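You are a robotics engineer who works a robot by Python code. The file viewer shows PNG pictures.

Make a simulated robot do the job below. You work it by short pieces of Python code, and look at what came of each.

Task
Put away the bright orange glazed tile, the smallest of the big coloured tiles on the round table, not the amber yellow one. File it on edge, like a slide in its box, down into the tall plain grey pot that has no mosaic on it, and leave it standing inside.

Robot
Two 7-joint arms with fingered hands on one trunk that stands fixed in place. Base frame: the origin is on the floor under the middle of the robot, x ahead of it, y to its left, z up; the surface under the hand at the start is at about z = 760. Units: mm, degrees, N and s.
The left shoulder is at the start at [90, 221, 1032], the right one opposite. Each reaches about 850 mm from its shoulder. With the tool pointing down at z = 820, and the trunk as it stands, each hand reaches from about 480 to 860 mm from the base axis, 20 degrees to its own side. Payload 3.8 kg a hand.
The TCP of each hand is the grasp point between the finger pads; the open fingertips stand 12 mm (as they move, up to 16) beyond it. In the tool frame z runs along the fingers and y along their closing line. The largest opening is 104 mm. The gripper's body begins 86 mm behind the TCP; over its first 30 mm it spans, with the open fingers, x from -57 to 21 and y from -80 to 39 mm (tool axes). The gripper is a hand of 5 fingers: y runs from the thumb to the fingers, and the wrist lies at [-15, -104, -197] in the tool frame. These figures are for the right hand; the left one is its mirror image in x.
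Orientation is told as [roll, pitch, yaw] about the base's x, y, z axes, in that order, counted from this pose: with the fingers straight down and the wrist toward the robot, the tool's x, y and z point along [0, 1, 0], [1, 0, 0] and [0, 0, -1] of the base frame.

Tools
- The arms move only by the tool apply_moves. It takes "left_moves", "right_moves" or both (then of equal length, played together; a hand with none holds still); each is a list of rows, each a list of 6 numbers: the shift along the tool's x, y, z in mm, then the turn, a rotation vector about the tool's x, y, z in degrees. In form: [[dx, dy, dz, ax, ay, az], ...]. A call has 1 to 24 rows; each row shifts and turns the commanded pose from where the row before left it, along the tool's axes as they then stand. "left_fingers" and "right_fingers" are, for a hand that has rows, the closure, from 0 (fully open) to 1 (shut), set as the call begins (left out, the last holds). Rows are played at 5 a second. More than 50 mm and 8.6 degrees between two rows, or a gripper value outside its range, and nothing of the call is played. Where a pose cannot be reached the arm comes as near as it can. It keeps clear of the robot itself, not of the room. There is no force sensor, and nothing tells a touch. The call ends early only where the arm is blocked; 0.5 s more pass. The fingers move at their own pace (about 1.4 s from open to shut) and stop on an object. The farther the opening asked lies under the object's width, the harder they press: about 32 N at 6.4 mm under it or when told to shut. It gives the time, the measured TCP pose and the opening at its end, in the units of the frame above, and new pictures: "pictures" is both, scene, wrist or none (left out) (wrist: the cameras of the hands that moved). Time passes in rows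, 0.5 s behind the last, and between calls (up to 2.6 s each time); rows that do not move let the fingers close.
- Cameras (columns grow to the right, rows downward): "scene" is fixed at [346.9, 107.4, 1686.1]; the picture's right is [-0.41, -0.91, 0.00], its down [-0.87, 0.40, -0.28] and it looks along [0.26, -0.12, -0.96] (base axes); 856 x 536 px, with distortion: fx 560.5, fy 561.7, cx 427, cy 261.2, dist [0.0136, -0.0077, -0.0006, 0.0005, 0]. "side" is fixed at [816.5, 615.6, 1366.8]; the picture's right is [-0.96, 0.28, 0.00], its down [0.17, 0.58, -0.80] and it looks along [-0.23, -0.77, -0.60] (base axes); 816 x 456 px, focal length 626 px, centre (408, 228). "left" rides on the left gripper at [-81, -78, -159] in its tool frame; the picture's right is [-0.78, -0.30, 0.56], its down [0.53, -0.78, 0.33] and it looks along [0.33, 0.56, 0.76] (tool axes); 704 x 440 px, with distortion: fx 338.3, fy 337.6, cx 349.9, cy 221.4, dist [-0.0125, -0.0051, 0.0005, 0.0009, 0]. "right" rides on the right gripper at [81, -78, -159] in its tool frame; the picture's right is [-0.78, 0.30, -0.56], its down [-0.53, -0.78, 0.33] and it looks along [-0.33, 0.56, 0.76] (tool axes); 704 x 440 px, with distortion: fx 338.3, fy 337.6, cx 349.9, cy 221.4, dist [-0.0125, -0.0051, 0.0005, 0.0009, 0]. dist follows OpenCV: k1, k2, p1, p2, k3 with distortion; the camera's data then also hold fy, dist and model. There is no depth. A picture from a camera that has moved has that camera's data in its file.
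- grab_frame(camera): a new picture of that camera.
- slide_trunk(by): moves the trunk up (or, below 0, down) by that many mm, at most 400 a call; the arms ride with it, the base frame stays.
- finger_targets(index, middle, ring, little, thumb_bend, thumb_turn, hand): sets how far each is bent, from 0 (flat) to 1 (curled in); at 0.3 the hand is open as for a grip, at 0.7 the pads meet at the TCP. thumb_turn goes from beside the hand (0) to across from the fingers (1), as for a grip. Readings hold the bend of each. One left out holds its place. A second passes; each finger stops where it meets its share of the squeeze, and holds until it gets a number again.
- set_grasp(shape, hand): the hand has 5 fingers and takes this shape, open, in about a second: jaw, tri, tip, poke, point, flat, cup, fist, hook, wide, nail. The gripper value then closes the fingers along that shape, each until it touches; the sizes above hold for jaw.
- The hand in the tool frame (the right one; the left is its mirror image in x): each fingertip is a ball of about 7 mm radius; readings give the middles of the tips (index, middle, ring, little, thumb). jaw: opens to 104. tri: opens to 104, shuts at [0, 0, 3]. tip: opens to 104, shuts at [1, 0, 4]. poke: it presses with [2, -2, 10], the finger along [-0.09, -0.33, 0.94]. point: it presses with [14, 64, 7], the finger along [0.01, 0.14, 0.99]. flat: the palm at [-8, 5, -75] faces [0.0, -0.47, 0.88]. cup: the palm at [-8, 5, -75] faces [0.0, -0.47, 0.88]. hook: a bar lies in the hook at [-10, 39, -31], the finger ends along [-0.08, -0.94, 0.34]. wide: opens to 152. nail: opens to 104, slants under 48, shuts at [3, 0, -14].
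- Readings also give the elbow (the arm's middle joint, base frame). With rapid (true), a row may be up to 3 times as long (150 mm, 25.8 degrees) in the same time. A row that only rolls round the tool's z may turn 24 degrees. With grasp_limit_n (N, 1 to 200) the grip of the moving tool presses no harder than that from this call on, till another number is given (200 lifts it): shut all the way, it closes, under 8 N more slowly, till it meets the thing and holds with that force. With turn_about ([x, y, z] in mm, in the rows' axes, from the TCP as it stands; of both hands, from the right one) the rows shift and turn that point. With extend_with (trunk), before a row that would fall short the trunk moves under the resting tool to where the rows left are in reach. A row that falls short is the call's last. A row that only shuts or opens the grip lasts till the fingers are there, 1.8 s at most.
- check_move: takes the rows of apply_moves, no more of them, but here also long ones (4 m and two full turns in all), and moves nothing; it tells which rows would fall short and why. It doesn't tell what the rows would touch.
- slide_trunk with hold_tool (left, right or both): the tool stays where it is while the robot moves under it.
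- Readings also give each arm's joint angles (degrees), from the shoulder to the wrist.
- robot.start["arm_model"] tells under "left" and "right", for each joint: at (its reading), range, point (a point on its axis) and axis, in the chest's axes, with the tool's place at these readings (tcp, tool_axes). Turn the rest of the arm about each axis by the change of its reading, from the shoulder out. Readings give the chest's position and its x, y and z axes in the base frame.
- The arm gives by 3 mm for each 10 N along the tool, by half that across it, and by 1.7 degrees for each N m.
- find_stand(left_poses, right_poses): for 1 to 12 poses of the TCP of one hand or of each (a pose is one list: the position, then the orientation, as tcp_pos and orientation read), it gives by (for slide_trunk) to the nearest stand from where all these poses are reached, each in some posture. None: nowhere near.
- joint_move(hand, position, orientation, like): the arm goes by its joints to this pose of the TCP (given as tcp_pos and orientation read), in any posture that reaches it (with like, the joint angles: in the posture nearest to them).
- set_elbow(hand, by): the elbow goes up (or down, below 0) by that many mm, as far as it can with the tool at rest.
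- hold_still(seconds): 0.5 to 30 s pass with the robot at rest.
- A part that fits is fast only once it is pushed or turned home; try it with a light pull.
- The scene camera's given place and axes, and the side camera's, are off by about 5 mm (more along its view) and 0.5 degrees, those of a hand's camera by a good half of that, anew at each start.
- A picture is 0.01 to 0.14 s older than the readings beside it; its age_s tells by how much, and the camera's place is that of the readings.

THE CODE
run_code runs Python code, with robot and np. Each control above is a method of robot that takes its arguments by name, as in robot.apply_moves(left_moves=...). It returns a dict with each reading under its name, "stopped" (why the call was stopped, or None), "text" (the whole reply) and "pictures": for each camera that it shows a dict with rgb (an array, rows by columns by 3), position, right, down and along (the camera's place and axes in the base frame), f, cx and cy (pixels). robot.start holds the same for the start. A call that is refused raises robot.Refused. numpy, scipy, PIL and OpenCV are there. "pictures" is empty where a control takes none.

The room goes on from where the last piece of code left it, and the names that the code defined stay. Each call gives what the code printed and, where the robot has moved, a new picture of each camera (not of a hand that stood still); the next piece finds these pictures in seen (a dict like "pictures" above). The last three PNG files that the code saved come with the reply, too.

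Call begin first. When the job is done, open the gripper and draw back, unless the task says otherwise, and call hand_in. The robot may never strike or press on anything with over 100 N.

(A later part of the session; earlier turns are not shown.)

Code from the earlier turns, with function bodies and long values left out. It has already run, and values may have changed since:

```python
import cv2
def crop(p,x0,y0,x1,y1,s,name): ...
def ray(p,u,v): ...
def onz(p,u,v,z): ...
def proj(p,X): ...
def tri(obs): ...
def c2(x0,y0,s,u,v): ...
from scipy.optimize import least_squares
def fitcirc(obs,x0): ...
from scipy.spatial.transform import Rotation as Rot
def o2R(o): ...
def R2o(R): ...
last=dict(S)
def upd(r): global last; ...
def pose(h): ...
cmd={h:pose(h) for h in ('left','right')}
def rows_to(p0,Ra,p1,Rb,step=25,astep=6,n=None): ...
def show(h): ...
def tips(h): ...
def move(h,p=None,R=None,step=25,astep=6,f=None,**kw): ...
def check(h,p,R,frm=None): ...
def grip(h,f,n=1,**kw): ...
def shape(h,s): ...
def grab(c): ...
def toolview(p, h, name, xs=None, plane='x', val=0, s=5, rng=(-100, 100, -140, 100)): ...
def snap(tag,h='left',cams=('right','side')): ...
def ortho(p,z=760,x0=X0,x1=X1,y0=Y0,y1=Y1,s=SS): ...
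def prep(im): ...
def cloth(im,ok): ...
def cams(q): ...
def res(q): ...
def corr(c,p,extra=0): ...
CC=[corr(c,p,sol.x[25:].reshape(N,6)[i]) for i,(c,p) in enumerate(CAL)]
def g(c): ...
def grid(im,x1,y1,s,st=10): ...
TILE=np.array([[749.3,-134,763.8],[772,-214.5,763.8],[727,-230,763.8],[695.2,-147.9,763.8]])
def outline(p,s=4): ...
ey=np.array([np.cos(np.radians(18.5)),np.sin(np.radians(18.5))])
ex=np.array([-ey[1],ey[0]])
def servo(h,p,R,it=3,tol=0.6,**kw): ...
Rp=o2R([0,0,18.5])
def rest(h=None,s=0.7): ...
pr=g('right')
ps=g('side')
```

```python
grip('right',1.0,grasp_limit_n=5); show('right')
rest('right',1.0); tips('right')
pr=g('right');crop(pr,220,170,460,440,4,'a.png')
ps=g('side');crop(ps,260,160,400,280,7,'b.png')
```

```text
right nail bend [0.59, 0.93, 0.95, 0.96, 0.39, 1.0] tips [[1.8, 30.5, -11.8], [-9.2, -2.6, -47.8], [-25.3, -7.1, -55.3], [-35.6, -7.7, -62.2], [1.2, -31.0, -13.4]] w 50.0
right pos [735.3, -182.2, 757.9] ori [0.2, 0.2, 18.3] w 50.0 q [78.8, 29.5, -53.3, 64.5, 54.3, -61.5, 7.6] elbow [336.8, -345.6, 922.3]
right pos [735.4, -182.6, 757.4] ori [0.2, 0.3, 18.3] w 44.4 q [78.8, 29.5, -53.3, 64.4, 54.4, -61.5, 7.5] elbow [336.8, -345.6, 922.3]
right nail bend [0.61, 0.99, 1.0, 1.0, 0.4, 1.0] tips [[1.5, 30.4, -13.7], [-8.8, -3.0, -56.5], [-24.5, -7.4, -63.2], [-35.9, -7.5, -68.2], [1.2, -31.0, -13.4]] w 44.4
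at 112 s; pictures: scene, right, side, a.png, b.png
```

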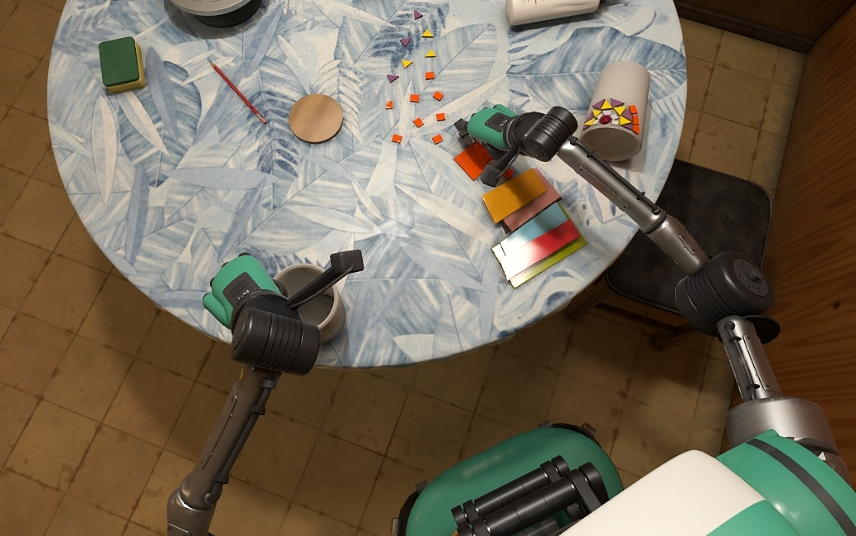

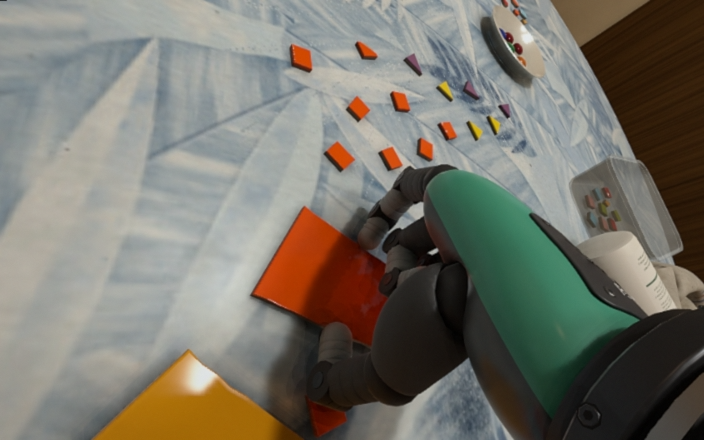

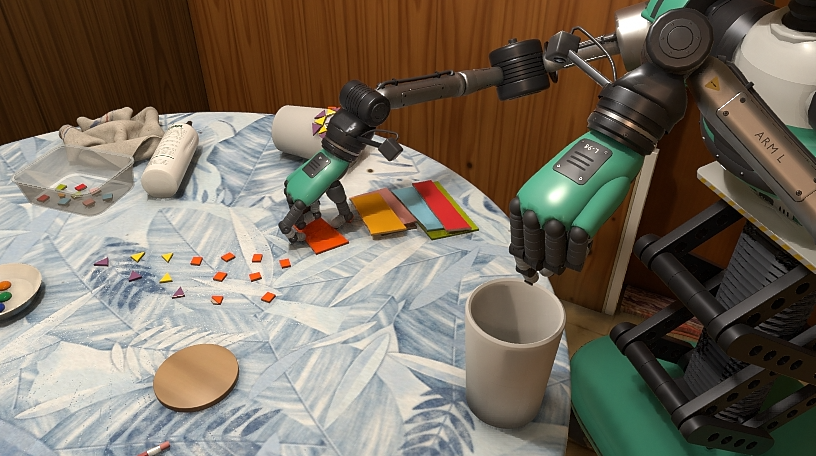

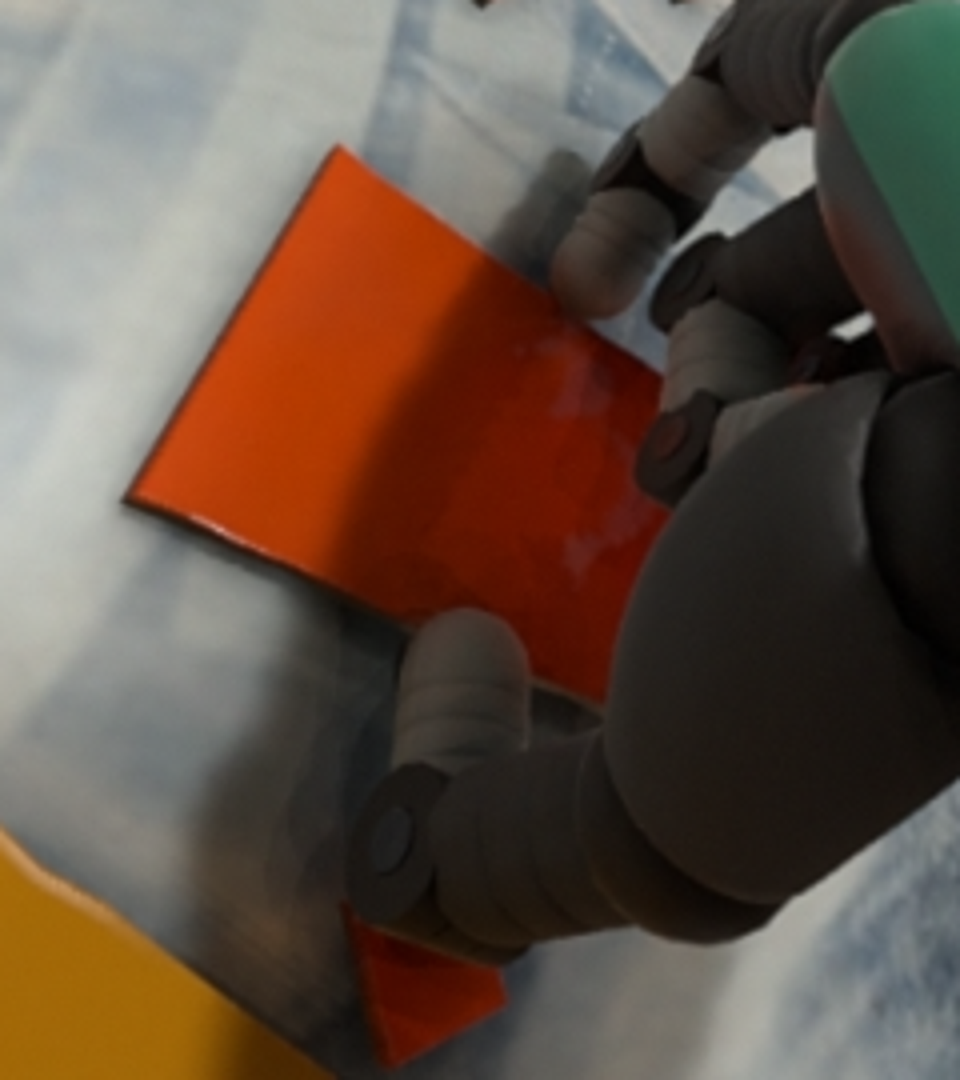

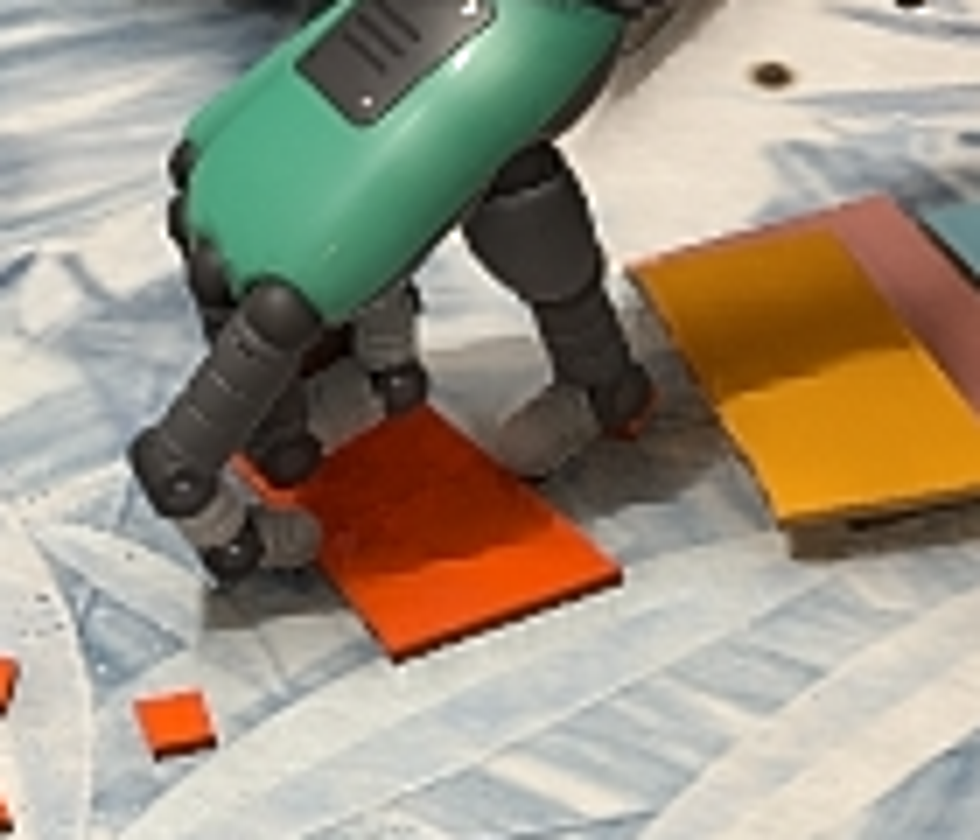

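```python
move('right',[735.1,-180.4,768],Rp,step=4); rest('right',1.0); tips('right')
pr=g('right');crop(pr,220,170,460,440,4,'a.png')
ps=g('side');crop(ps,260,160,400,280,7,'b.png')
```

```text
right pos [734.2, -182.6, 769.5] ori [0.1, 0.3, 18.3] w 44.4 q [79.5, 29.9, -52.9, 65.5, 54.5, -63.0, 7.9] elbow [334.9, -346.4, 927.6]
right pos [734.2, -182.7, 769.1] ori [0.2, 0.3, 18.3] w 44.4 q [79.5, 29.8, -52.9, 65.4, 54.5, -63.0, 7.9] elbow [334.9, -346.4, 927.6]
right nail bend [0.61, 0.99, 1.0, 1.0, 0.4, 1.0] tips [[1.5, 30.4, -13.7], [-8.3, -0.7, -56.5], [-24.7, -6.1, -62.9], [-37.4, -5.7, -69.4], [1.2, -31.0, -13.4]] w 44.4
at 114 s; pictures: scene, right, side, a.png, b.png
```

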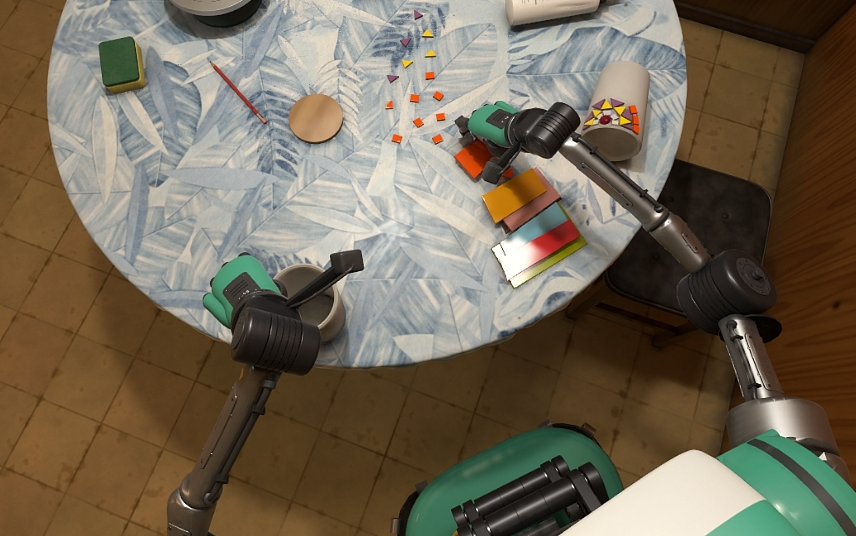

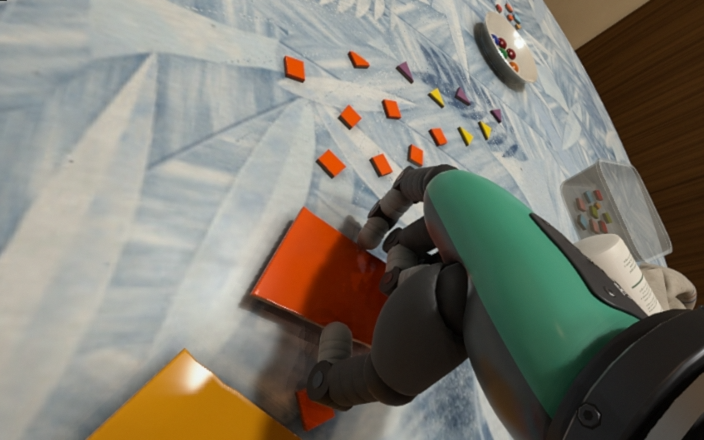

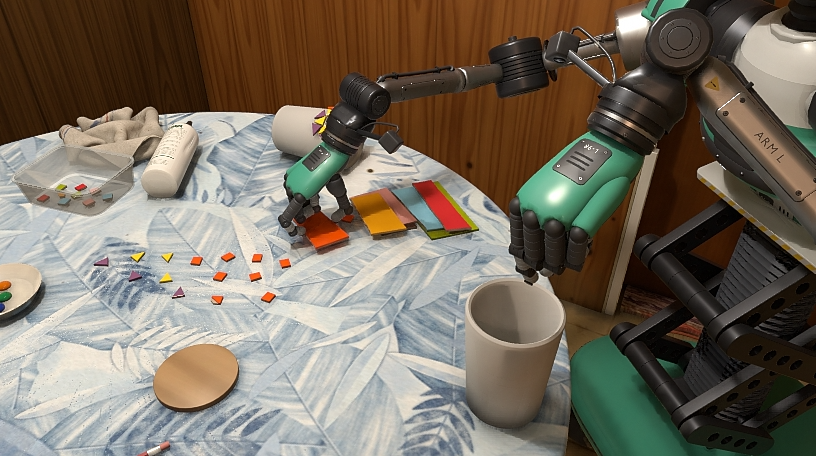

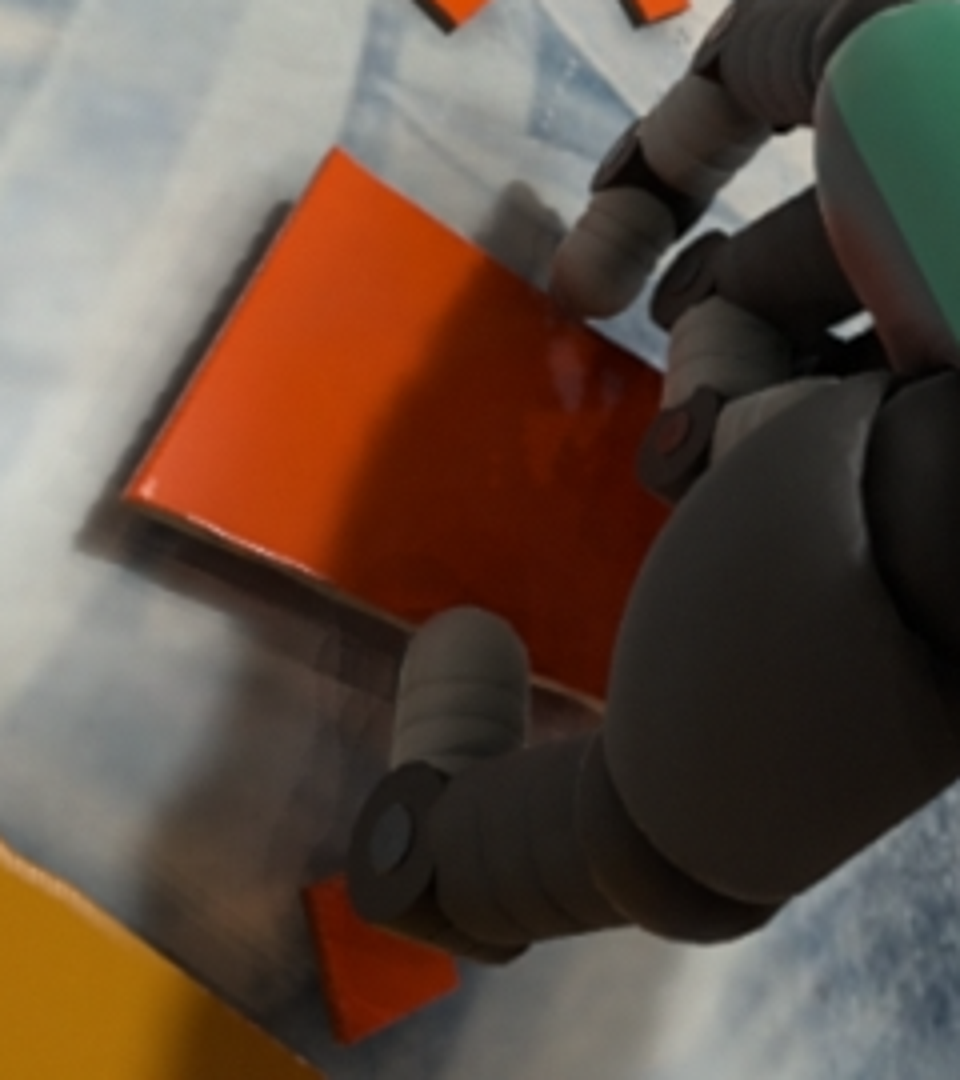

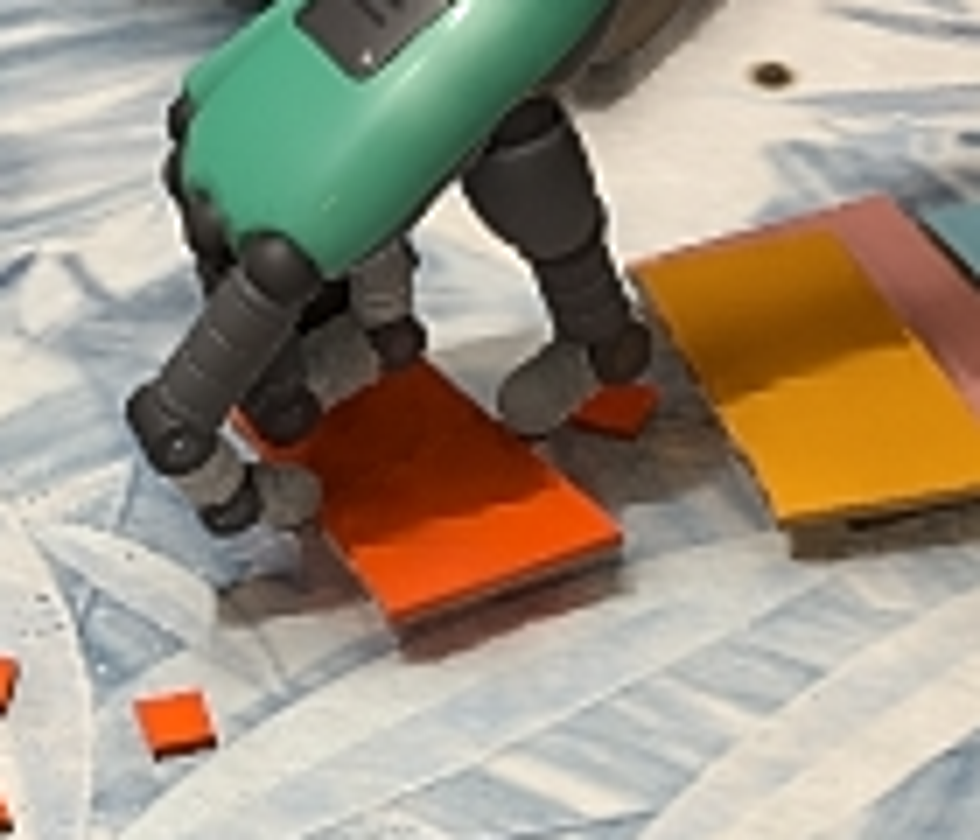

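```python
def omask(p):
    f=p['rgb'].astype(float); return ((f[...,0]-f[...,2])/(f[...,0]+1)>0.6)&(f[...,1]<0.5*f[...,0])&(f[...,0]>45)
def blob(p,seed=None):
    m=omask(p).astype(np.uint8);n,l,st,ce=cv2.connectedComponentsWithStats(m);k=1+st[1:,4].argmax();return st[k],ce[k]
print(blob(pr)); rest(None,3); print(blob(g('right')))
move('right',[735.1,-180.4,812],Rp,step=8)
move('right',[640,-10,812],o2R([0,0,0]),step=14,astep=3); print(blob(g('right'))); tips('right')
check('right',[630,20,890],o2R([90,0,0]))
check('left',[630,20,990],o2R([0,0,-90]))
check('left',[630,20,925],o2R([0,0,-90]))
```

```text
(array([  252,   208,   136,   137, 10066], dtype=int32), array([324.8 , 277.69]))
(array([  252,   208,   136,   137, 10039], dtype=int32), array([324.59, 277.76]))
right pos [736.5, -181.6, 813.7] ori [0.2, 0.3, 18.3] w 44.4 q [83.1, 29.8, -51.4, 66.5, 55.4, -67.9, 8.0] elbow [340.0, -346.8, 945.1]
right pos [641.0, -11.9, 812.7] ori [-0.1, 0.1, -0.4] w 44.4 q [81.2, 18.0, -61.5, 88.1, 32.6, -87.5, 55.9] elbow [355.9, -285.1, 922.8]
(array([ 271,  208,  117,  137, 8862], dtype=int32), array([328.48, 278.15]))
right nail bend [0.61, 0.99, 1.0, 1.0, 0.4, 1.0] tips [[1.5, 30.4, -13.7], [-8.3, -0.7, -56.5], [-24.7, -6.1, -62.9], [-37.4, -5.7, -69.4], [1.2, -31.0, -13.4]] w 44.4
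every row is in reach
right fingertips at the last pose, as now bent (base frame): [[661.0, 5.0, 892.0], [629.0, -38.0, 882.0], [625.0, -44.0, 866.0], [625.0, -50.0, 854.0], [600.0, 5.0, 892.0]]
every row is in reach
left fingertips at the last pose, as now bent (base frame): [[628.0, 11.0, 986.0], [638.0, 27.0, 1048.0], [653.0, 29.0, 1052.0], [665.0, 29.0, 1057.0], [629.0, 30.0, 987.0]]
every row is in reach
left fingertips at the last pose, as now bent (base frame): [[628.0, 11.0, 922.0], [638.0, 27.0, 984.0], [653.0, 29.0, 988.0], [665.0, 29.0, 993.0], [629.0, 30.0, 923.0]]
at 122 s; pictures: scene, right, side
```

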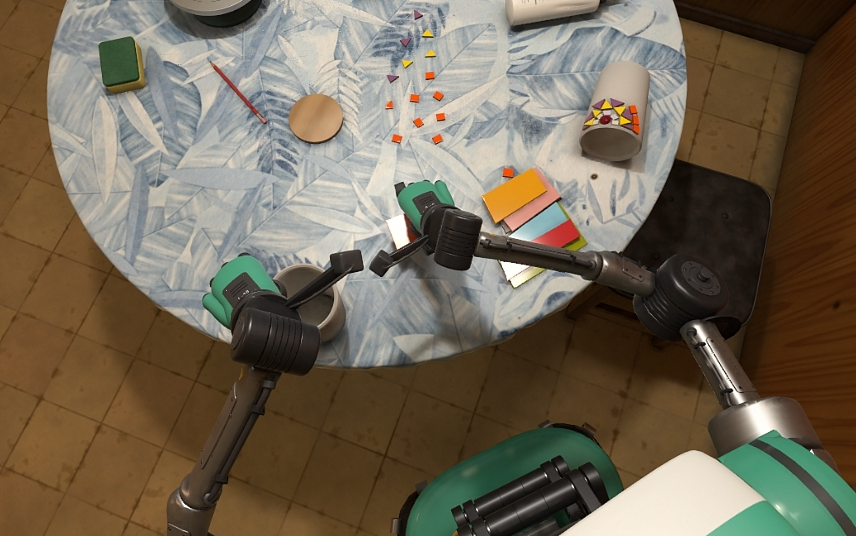

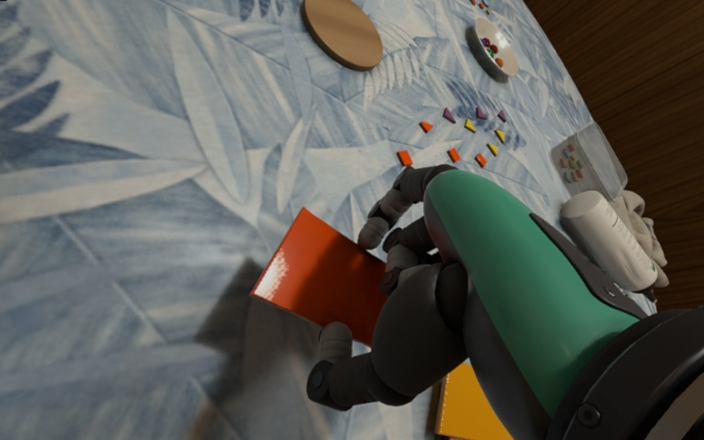

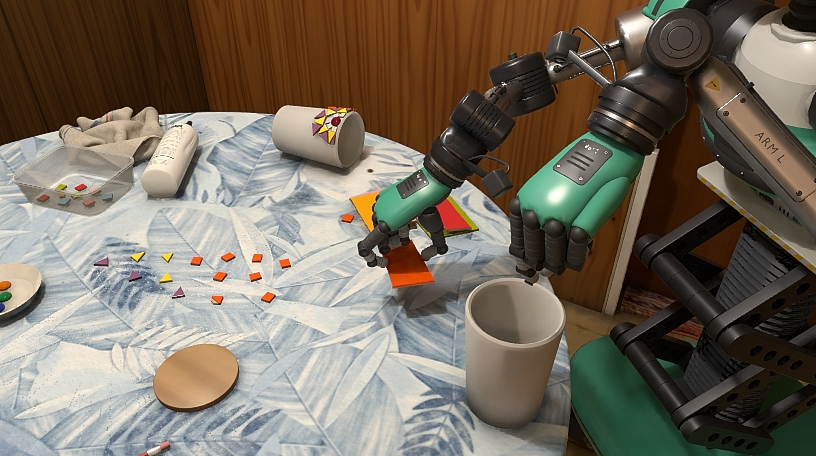

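```python
move('right',[635,5,845],o2R([30,0,0]),step=10,astep=3); print(blob(g('right')))
move('right',[630,20,875],o2R([60,0,0]),step=10,astep=3); print(blob(g('right'))); tips('right')
```

```text
right pos [635.7, 4.1, 846.6] ori [30.0, 0.2, -0.3] w 44.4 q [69.9, 26.0, -47.1, 97.2, 44.0, -70.7, 61.1] elbow [319.1, -327.9, 886.1]
(array([ 252,  208,  128,  137, 9693], dtype=int32), array([322.81, 277.64]))
right pos [630.8, 17.8, 876.4] ori [59.9, 0.1, -0.2] w 44.4 q [55.7, 27.4, -35.2, 99.9, 56.7, -49.6, 60.6] elbow [278.7, -339.8, 845.0]
(array([  251,   208,   138,   137, 10308], dtype=int32), array([324.55, 278.19]))
right nail bend [0.61, 0.99, 1.0, 1.0, 0.4, 1.0] tips [[1.5, 30.4, -13.7], [-8.3, -0.7, -56.5], [-24.7, -6.1, -62.9], [-37.4, -5.7, -69.4], [1.2, -31.0, -13.4]] w 44.4
at 126 s; pictures: scene, right, side
```

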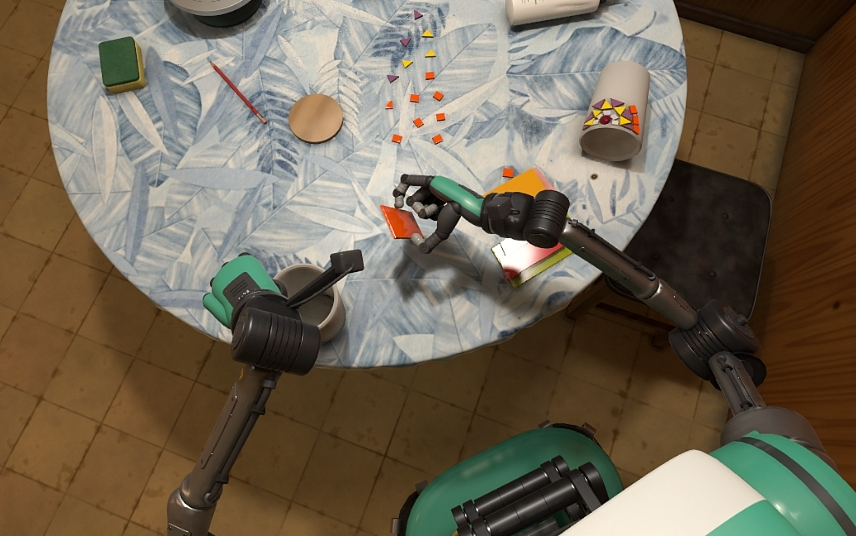

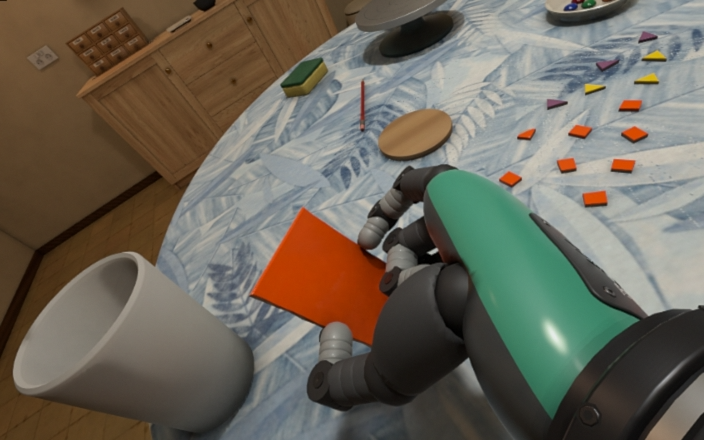

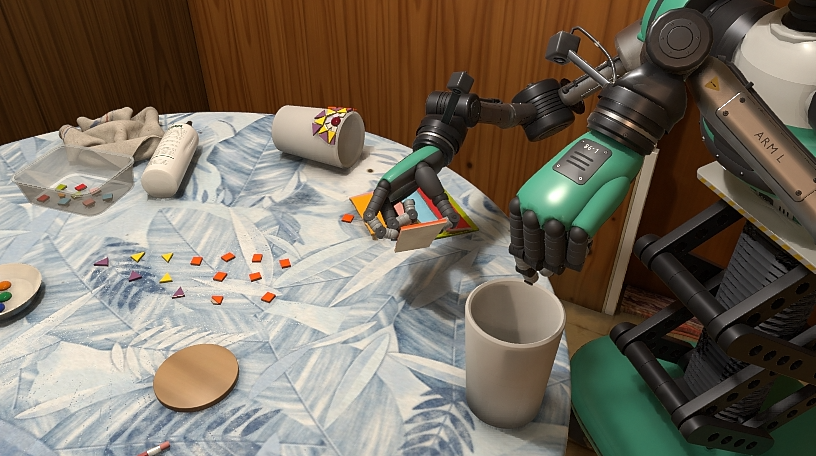

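```python
move('right',[630,20,900],o2R([90,0,0]),step=10,astep=3); print(blob(g('right'))); tips('right')
move('left',[600,180,1020],o2R([0,0,-40]))
move('left',[630,40,1020],o2R([0,0,-90]))
shape('left','tip'); grip('left',0.66,grasp_limit_n=200); rest('left'); tips('left'); show('right')
pr=g('right');pl=g('left');ps=g('side');pc=g('scene')
crop(pr,200,130,460,400,4,'a.png');crop(pl,280,180,540,440,4,'b.png')
```

```text
right pos [631.4, 19.5, 899.8] ori [90.2, 0.1, -0.1] w 44.7 q [43.7, 21.8, -26.9, 95.4, 85.6, -30.7, 41.0] elbow [239.7, -319.5, 800.1]
(array([  252,   207,   136,   138, 10191], dtype=int32), array([323.83, 277.88]))
right nail bend [0.61, 0.99, 1.0, 1.0, 0.4, 1.0] tips [[1.5, 30.4, -13.7], [-8.3, -0.7, -56.5], [-24.7, -6.1, -62.9], [-37.4, -5.7, -69.4], [1.2, -31.0, -13.4]] w 44.7
left pos [597.6, 180.6, 1020.0] ori [0.2, 0.2, -40.2] w 4.5 q [94.6, 42.2, -41.1, 91.1, 78.8, -93.8, 0.6] elbow [319.6, 402.3, 1007.0]
left pos [629.2, 40.1, 1021.4] ori [-0.1, -0.1, -89.8] w 4.5 q [108.0, 12.1, -47.7, 49.2, 92.5, -99.9, -48.8] elbow [381.2, 261.8, 1058.6]
left tip bend [0.44, 0.93, 0.95, 0.97, 0.45, 1.0] tips [[0.4, 41.4, 4.9], [9.2, -4.0, -47.8], [24.7, -6.9, -55.0], [36.9, -9.5, -62.7], [0.8, -41.6, 2.3]] w 68.3
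left tip bend [0.56, 0.93, 0.95, 0.96, 0.57, 1.0] tips [[-0.4, 23.6, 3.6], [8.3, -3.6, -46.7], [24.7, -6.9, -55.0], [36.0, -7.7, -61.9], [0.3, -24.8, 3.7]] w 34.1
left pos [629.2, 39.9, 1021.2] ori [-0.1, -0.1, -89.8] w 35.0 q [108.0, 12.1, -47.7, 49.3, 92.5, -99.9, -48.8] elbow [381.2, 261.8, 1058.6]
left tip bend [0.56, 0.93, 0.95, 0.96, 0.57, 1.0] tips [[-0.2, 25.9, 3.7], [8.3, -3.6, -46.7], [24.7, -6.9, -55.0], [36.0, -7.7, -61.9], [0.3, -24.8, 3.7]] w 35.0
right pos [631.3, 19.5, 899.7] ori [90.2, 0.1, -0.1] w 44.7 q [43.8, 21.9, -26.9, 95.6, 85.3, -30.7, 41.5] elbow [240.7, -318.1, 797.6]
at 138 s; pictures: scene, right, left, side, a.png, b.png
```

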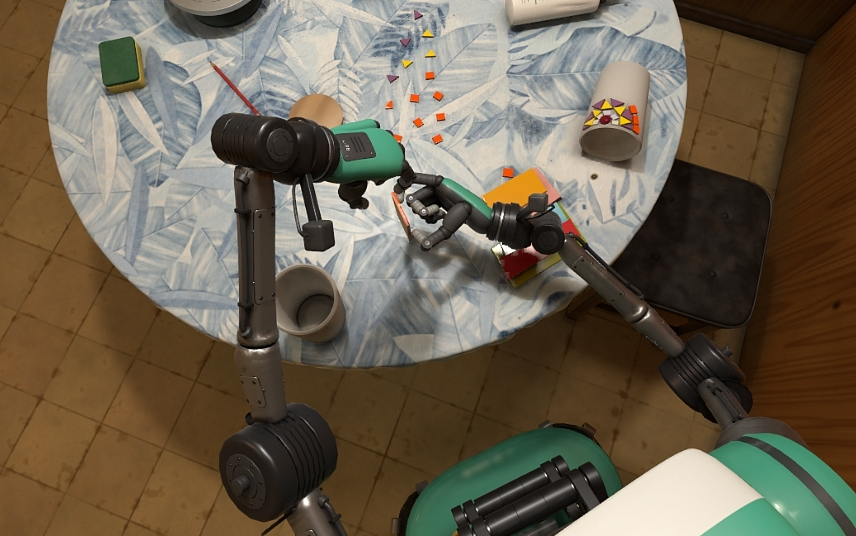

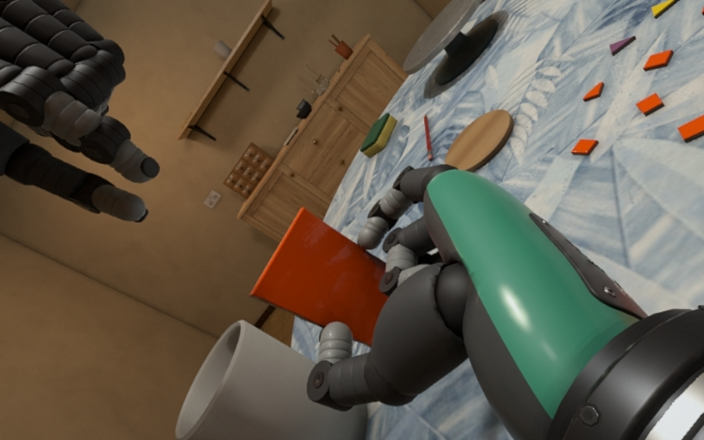

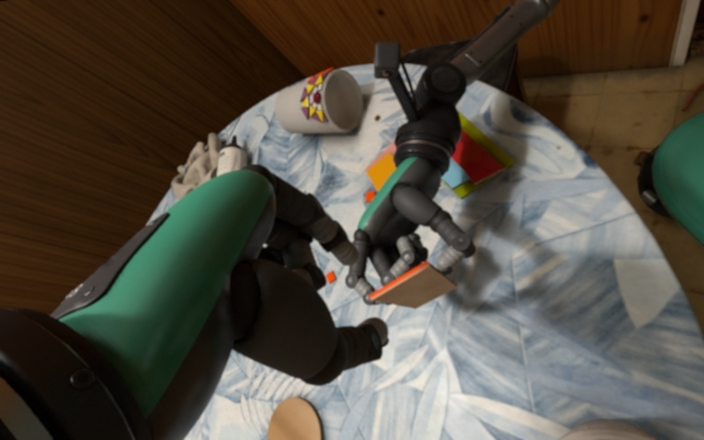

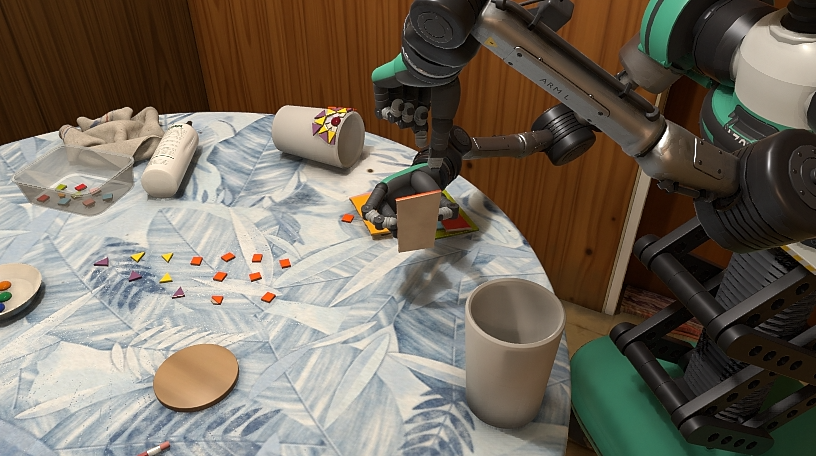

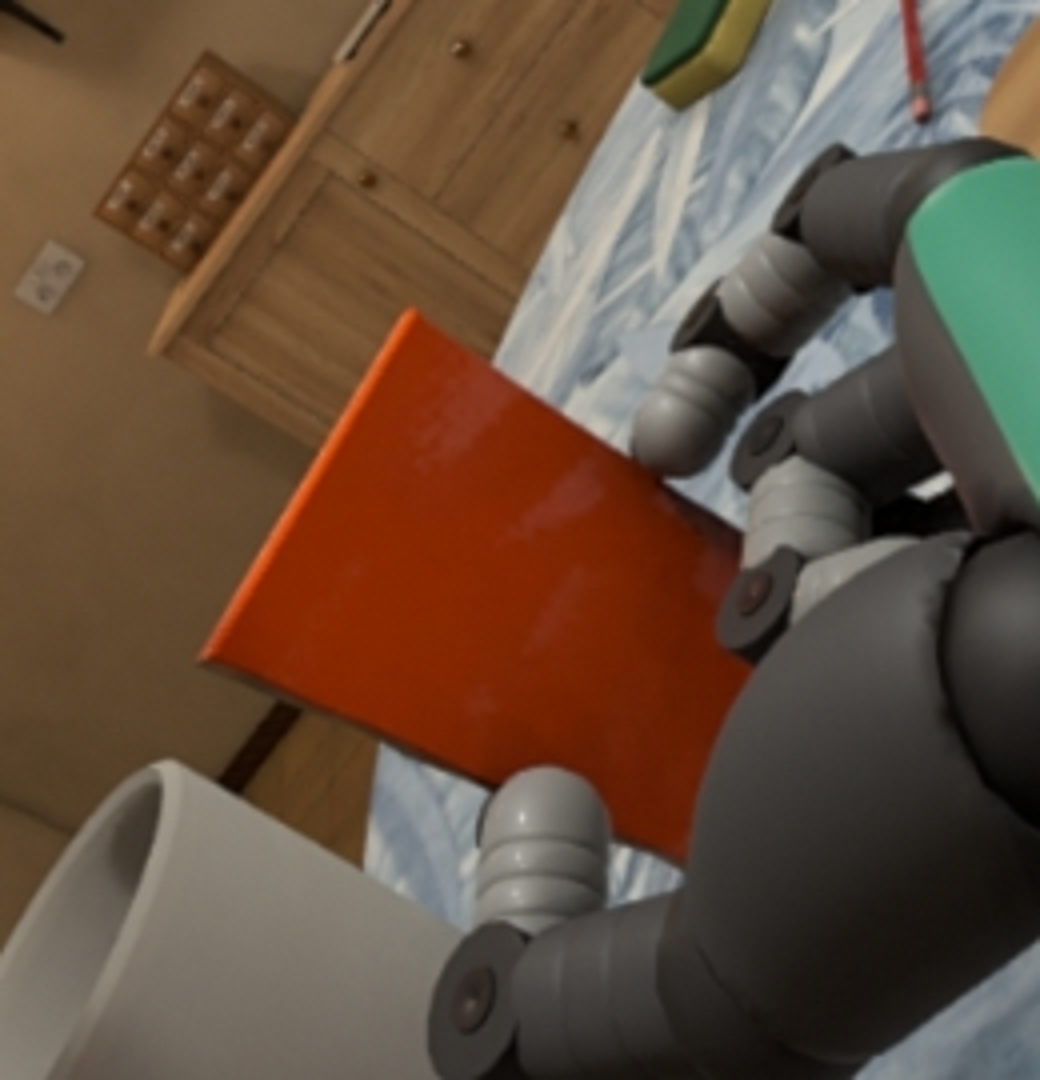

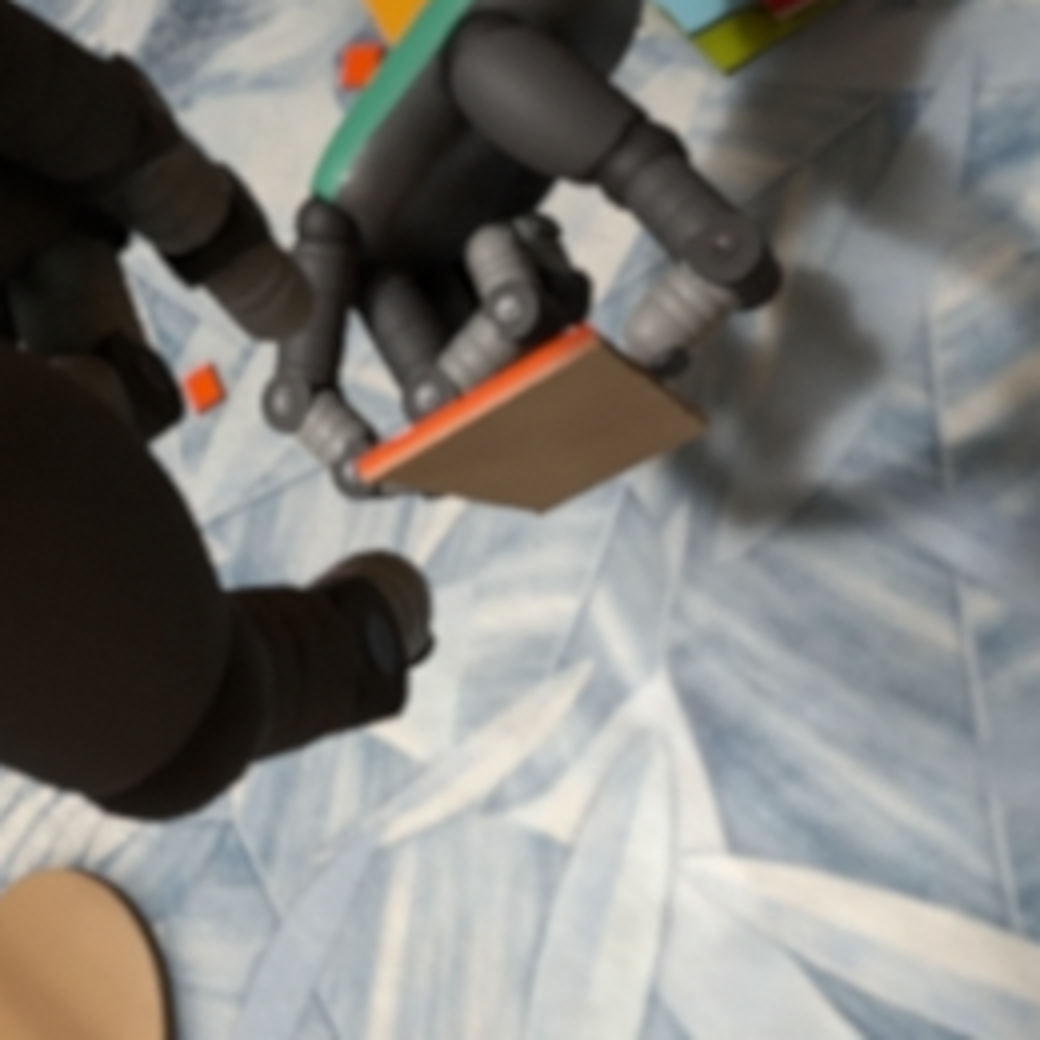

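```python
crop(ps,370,170,470,270,9,'a.png')
A_=tri([(pr,*c2(200,130,4,414,310)),(pl,*c2(280,180,4,357,462))]);D_=tri([(pr,*c2(200,130,4,205,657)),(pl,*c2(280,180,4,584,326))])
print(A_,D_,np.linalg.norm(A_[0]-D_[0]))
```

```text
(array([657.15,  13.53, 943.79]), [0.3, 0.3]) (array([601.24,  14.4 , 947.4 ]), [0.8, 0.8]) 56.02782850673101
at 138 s; pictures: a.png
```

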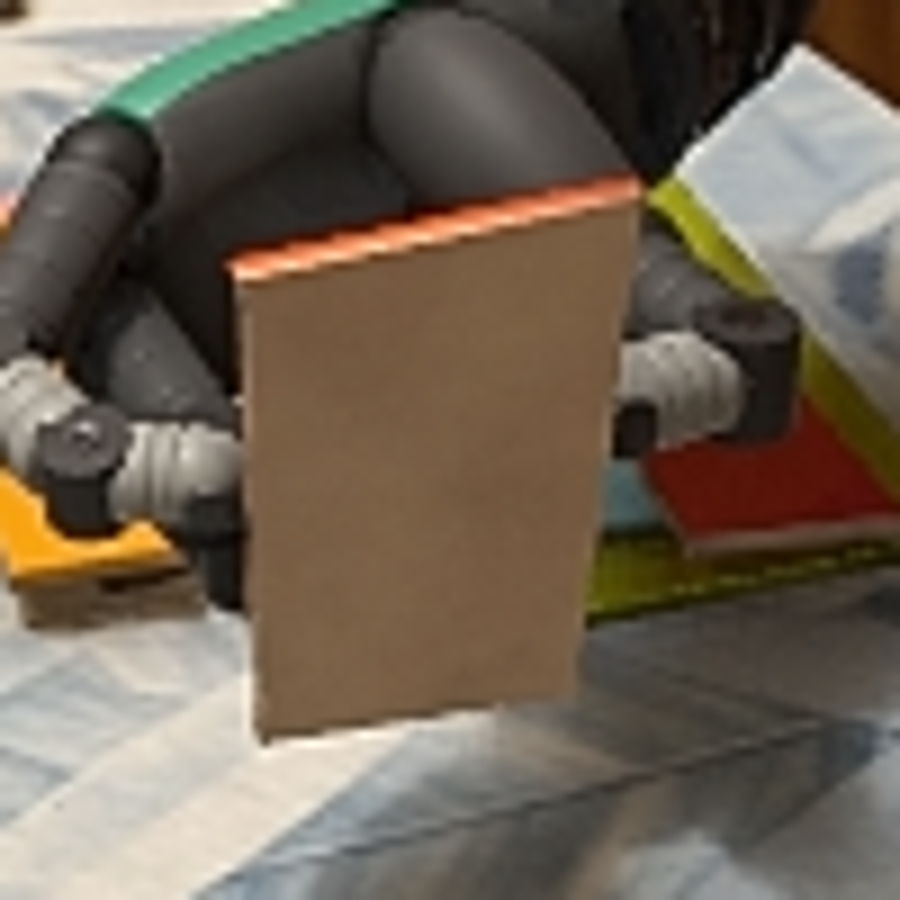

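```python
# tile model: u along width (toward A/B), v along length (toward wide end), w = glazed normal ; origin centroid, mid-thickness
TM=np.array([[(c[:2]-[735.3,-180.5])@ey,(c[:2]-[735.3,-180.5])@ex,0] for c in TILE]);print(TM)
TH=4.0
def tcorn(t,R,k,face): return t+R@(TM[k]+[0,0,face*TH/2])
def fit_tile(obs,t0,Rt0):
    def res(q):
        R=Rot.from_rotvec(q[3:]).as_matrix()@Rt0
        out=[]
        for p,k,face,uv in obs:
            X=tcorn(q[:3],R,k,face);o,r=ray(p,*uv);d=X-o;out+=list(d-r*(d@r))
        return out
    s=least_squares(res,np.r_[t0,0,0,0]);return s.x[:3],Rot.from_rotvec(s.x[3:]).as_matrix()@Rt0,np.linalg.norm(s.fun.reshape(-1,3),axis=1)
Rt0=np.array([[1,0,0],[0,0,1],[0,-1,0.]]).T
obs=[(pr,0,1,c2(200,130,4,414,310)),(pr,3,1,c2(200,130,4,205,657)),(pl,0,1,c2(280,180,4,357,462)),(pl,3,1,c2(280,180,4,584,326)),
(pl,1,-1,c2(280,180,4,540,512)),(pl,2,-1,c2(280,180,4,707,424)),(pl,0,-1,c2(280,180,4,368,484)),(pl,3,-1,c2(280,180,4,598,342)),
(ps,0,1,c2(370,170,9,230,263)),(ps,0,-1,c2(370,170,9,238,285)),(ps,3,1,c2(370,170,9,636,176)),(ps,3,-1,c2(370,170,9,642,199)),(ps,1,-1,c2(370,170,9,260,745)),(ps,2,-1,c2(370,170,9,574,697))]
tt,Rt,e=fit_tile(obs,[630,16,900],Rt0);print(tt,e);print(np.round(Rt,3).tolist());print([tcorn(tt,Rt,k,0) for k in range(4)])
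t,R=pose('right');tile_in_r=(R.T@(tt-t),R.T@Rt);print(tile_in_r)
```

```text
[[ 28.03  39.65   0.  ]
 [ 24.02 -43.89   0.  ]
 [-23.58 -44.31   0.  ]
 [-27.68  43.64   0.  ]]
[629.74  13.83 903.15] [0.34 1.21 0.86 0.87 0.5  0.67 0.31 0.52 0.5  0.89 0.89 0.54 0.62 1.11]
[[1.0, -0.013, -0.003], [-0.002, 0.055, -0.999], [0.013, 0.998, 0.055]]
[array([657.26,  15.93, 943.11]), array([654.32,  11.38, 859.64]), array([606.74,  11.46, 858.6 ]), array([601.49,  16.28, 946.36])]
(array([ 3.46, -1.56, -5.66]), array([[ 0.01,  1.  ,  0.06],
       [ 1.  , -0.01, -0.  ],
       [-0.  ,  0.06, -1.  ]]))
at 138 s; pictures: none, as the robot has not moved
```

```python
Rg=np.stack([Rt[:,0],Rt[:,2],-Rt[:,1]],1);print(np.linalg.det(Rg),R2o(Rg))
pg=tt+Rt@np.array([-2,36.3,0]);print(pg)
move('left',pg-Rg[:,2]*35,Rg,step=12)
move('left',pg,Rg,step=6); rest('left'); tips('left')
pr=g('right');pl=g('left');ps=g('side')
crop(pr,200,130,460,400,4,'a.png');crop(pl,280,180,540,440,4,'b.png');crop(ps,370,160,470,260,9,'c.png')
```

```text
0.9999999999999998 [  0.75  -3.13 -90.17]
[627.27  15.82 939.36]
left pos [626.0, 17.6, 975.8] ori [0.8, -3.0, -90.1] w 35.0 q [99.8, 14.0, -46.9, 57.9, 91.6, -94.0, -47.4] elbow [379.0, 270.5, 1017.5]
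left pos [626.7, 15.3, 940.0] ori [0.8, -3.2, -90.1] w 35.0 q [95.5, 15.0, -47.4, 60.9, 90.4, -91.5, -48.1] elbow [375.4, 274.8, 993.1]
left pos [626.8, 15.3, 940.0] ori [0.8, -3.2, -90.1] w 35.0 q [95.5, 15.0, -47.3, 60.8, 90.4, -91.5, -48.2] elbow [375.4, 274.8, 993.1]
left tip bend [0.56, 0.93, 0.95, 0.96, 0.57, 1.0] tips [[-0.2, 25.9, 3.7], [8.3, -3.6, -46.7], [24.7, -6.9, -55.0], [36.0, -7.7, -61.9], [0.3, -24.8, 3.7]] w 35.0
at 141 s; pictures: scene, left, side, a.png, b.png, c.png
```

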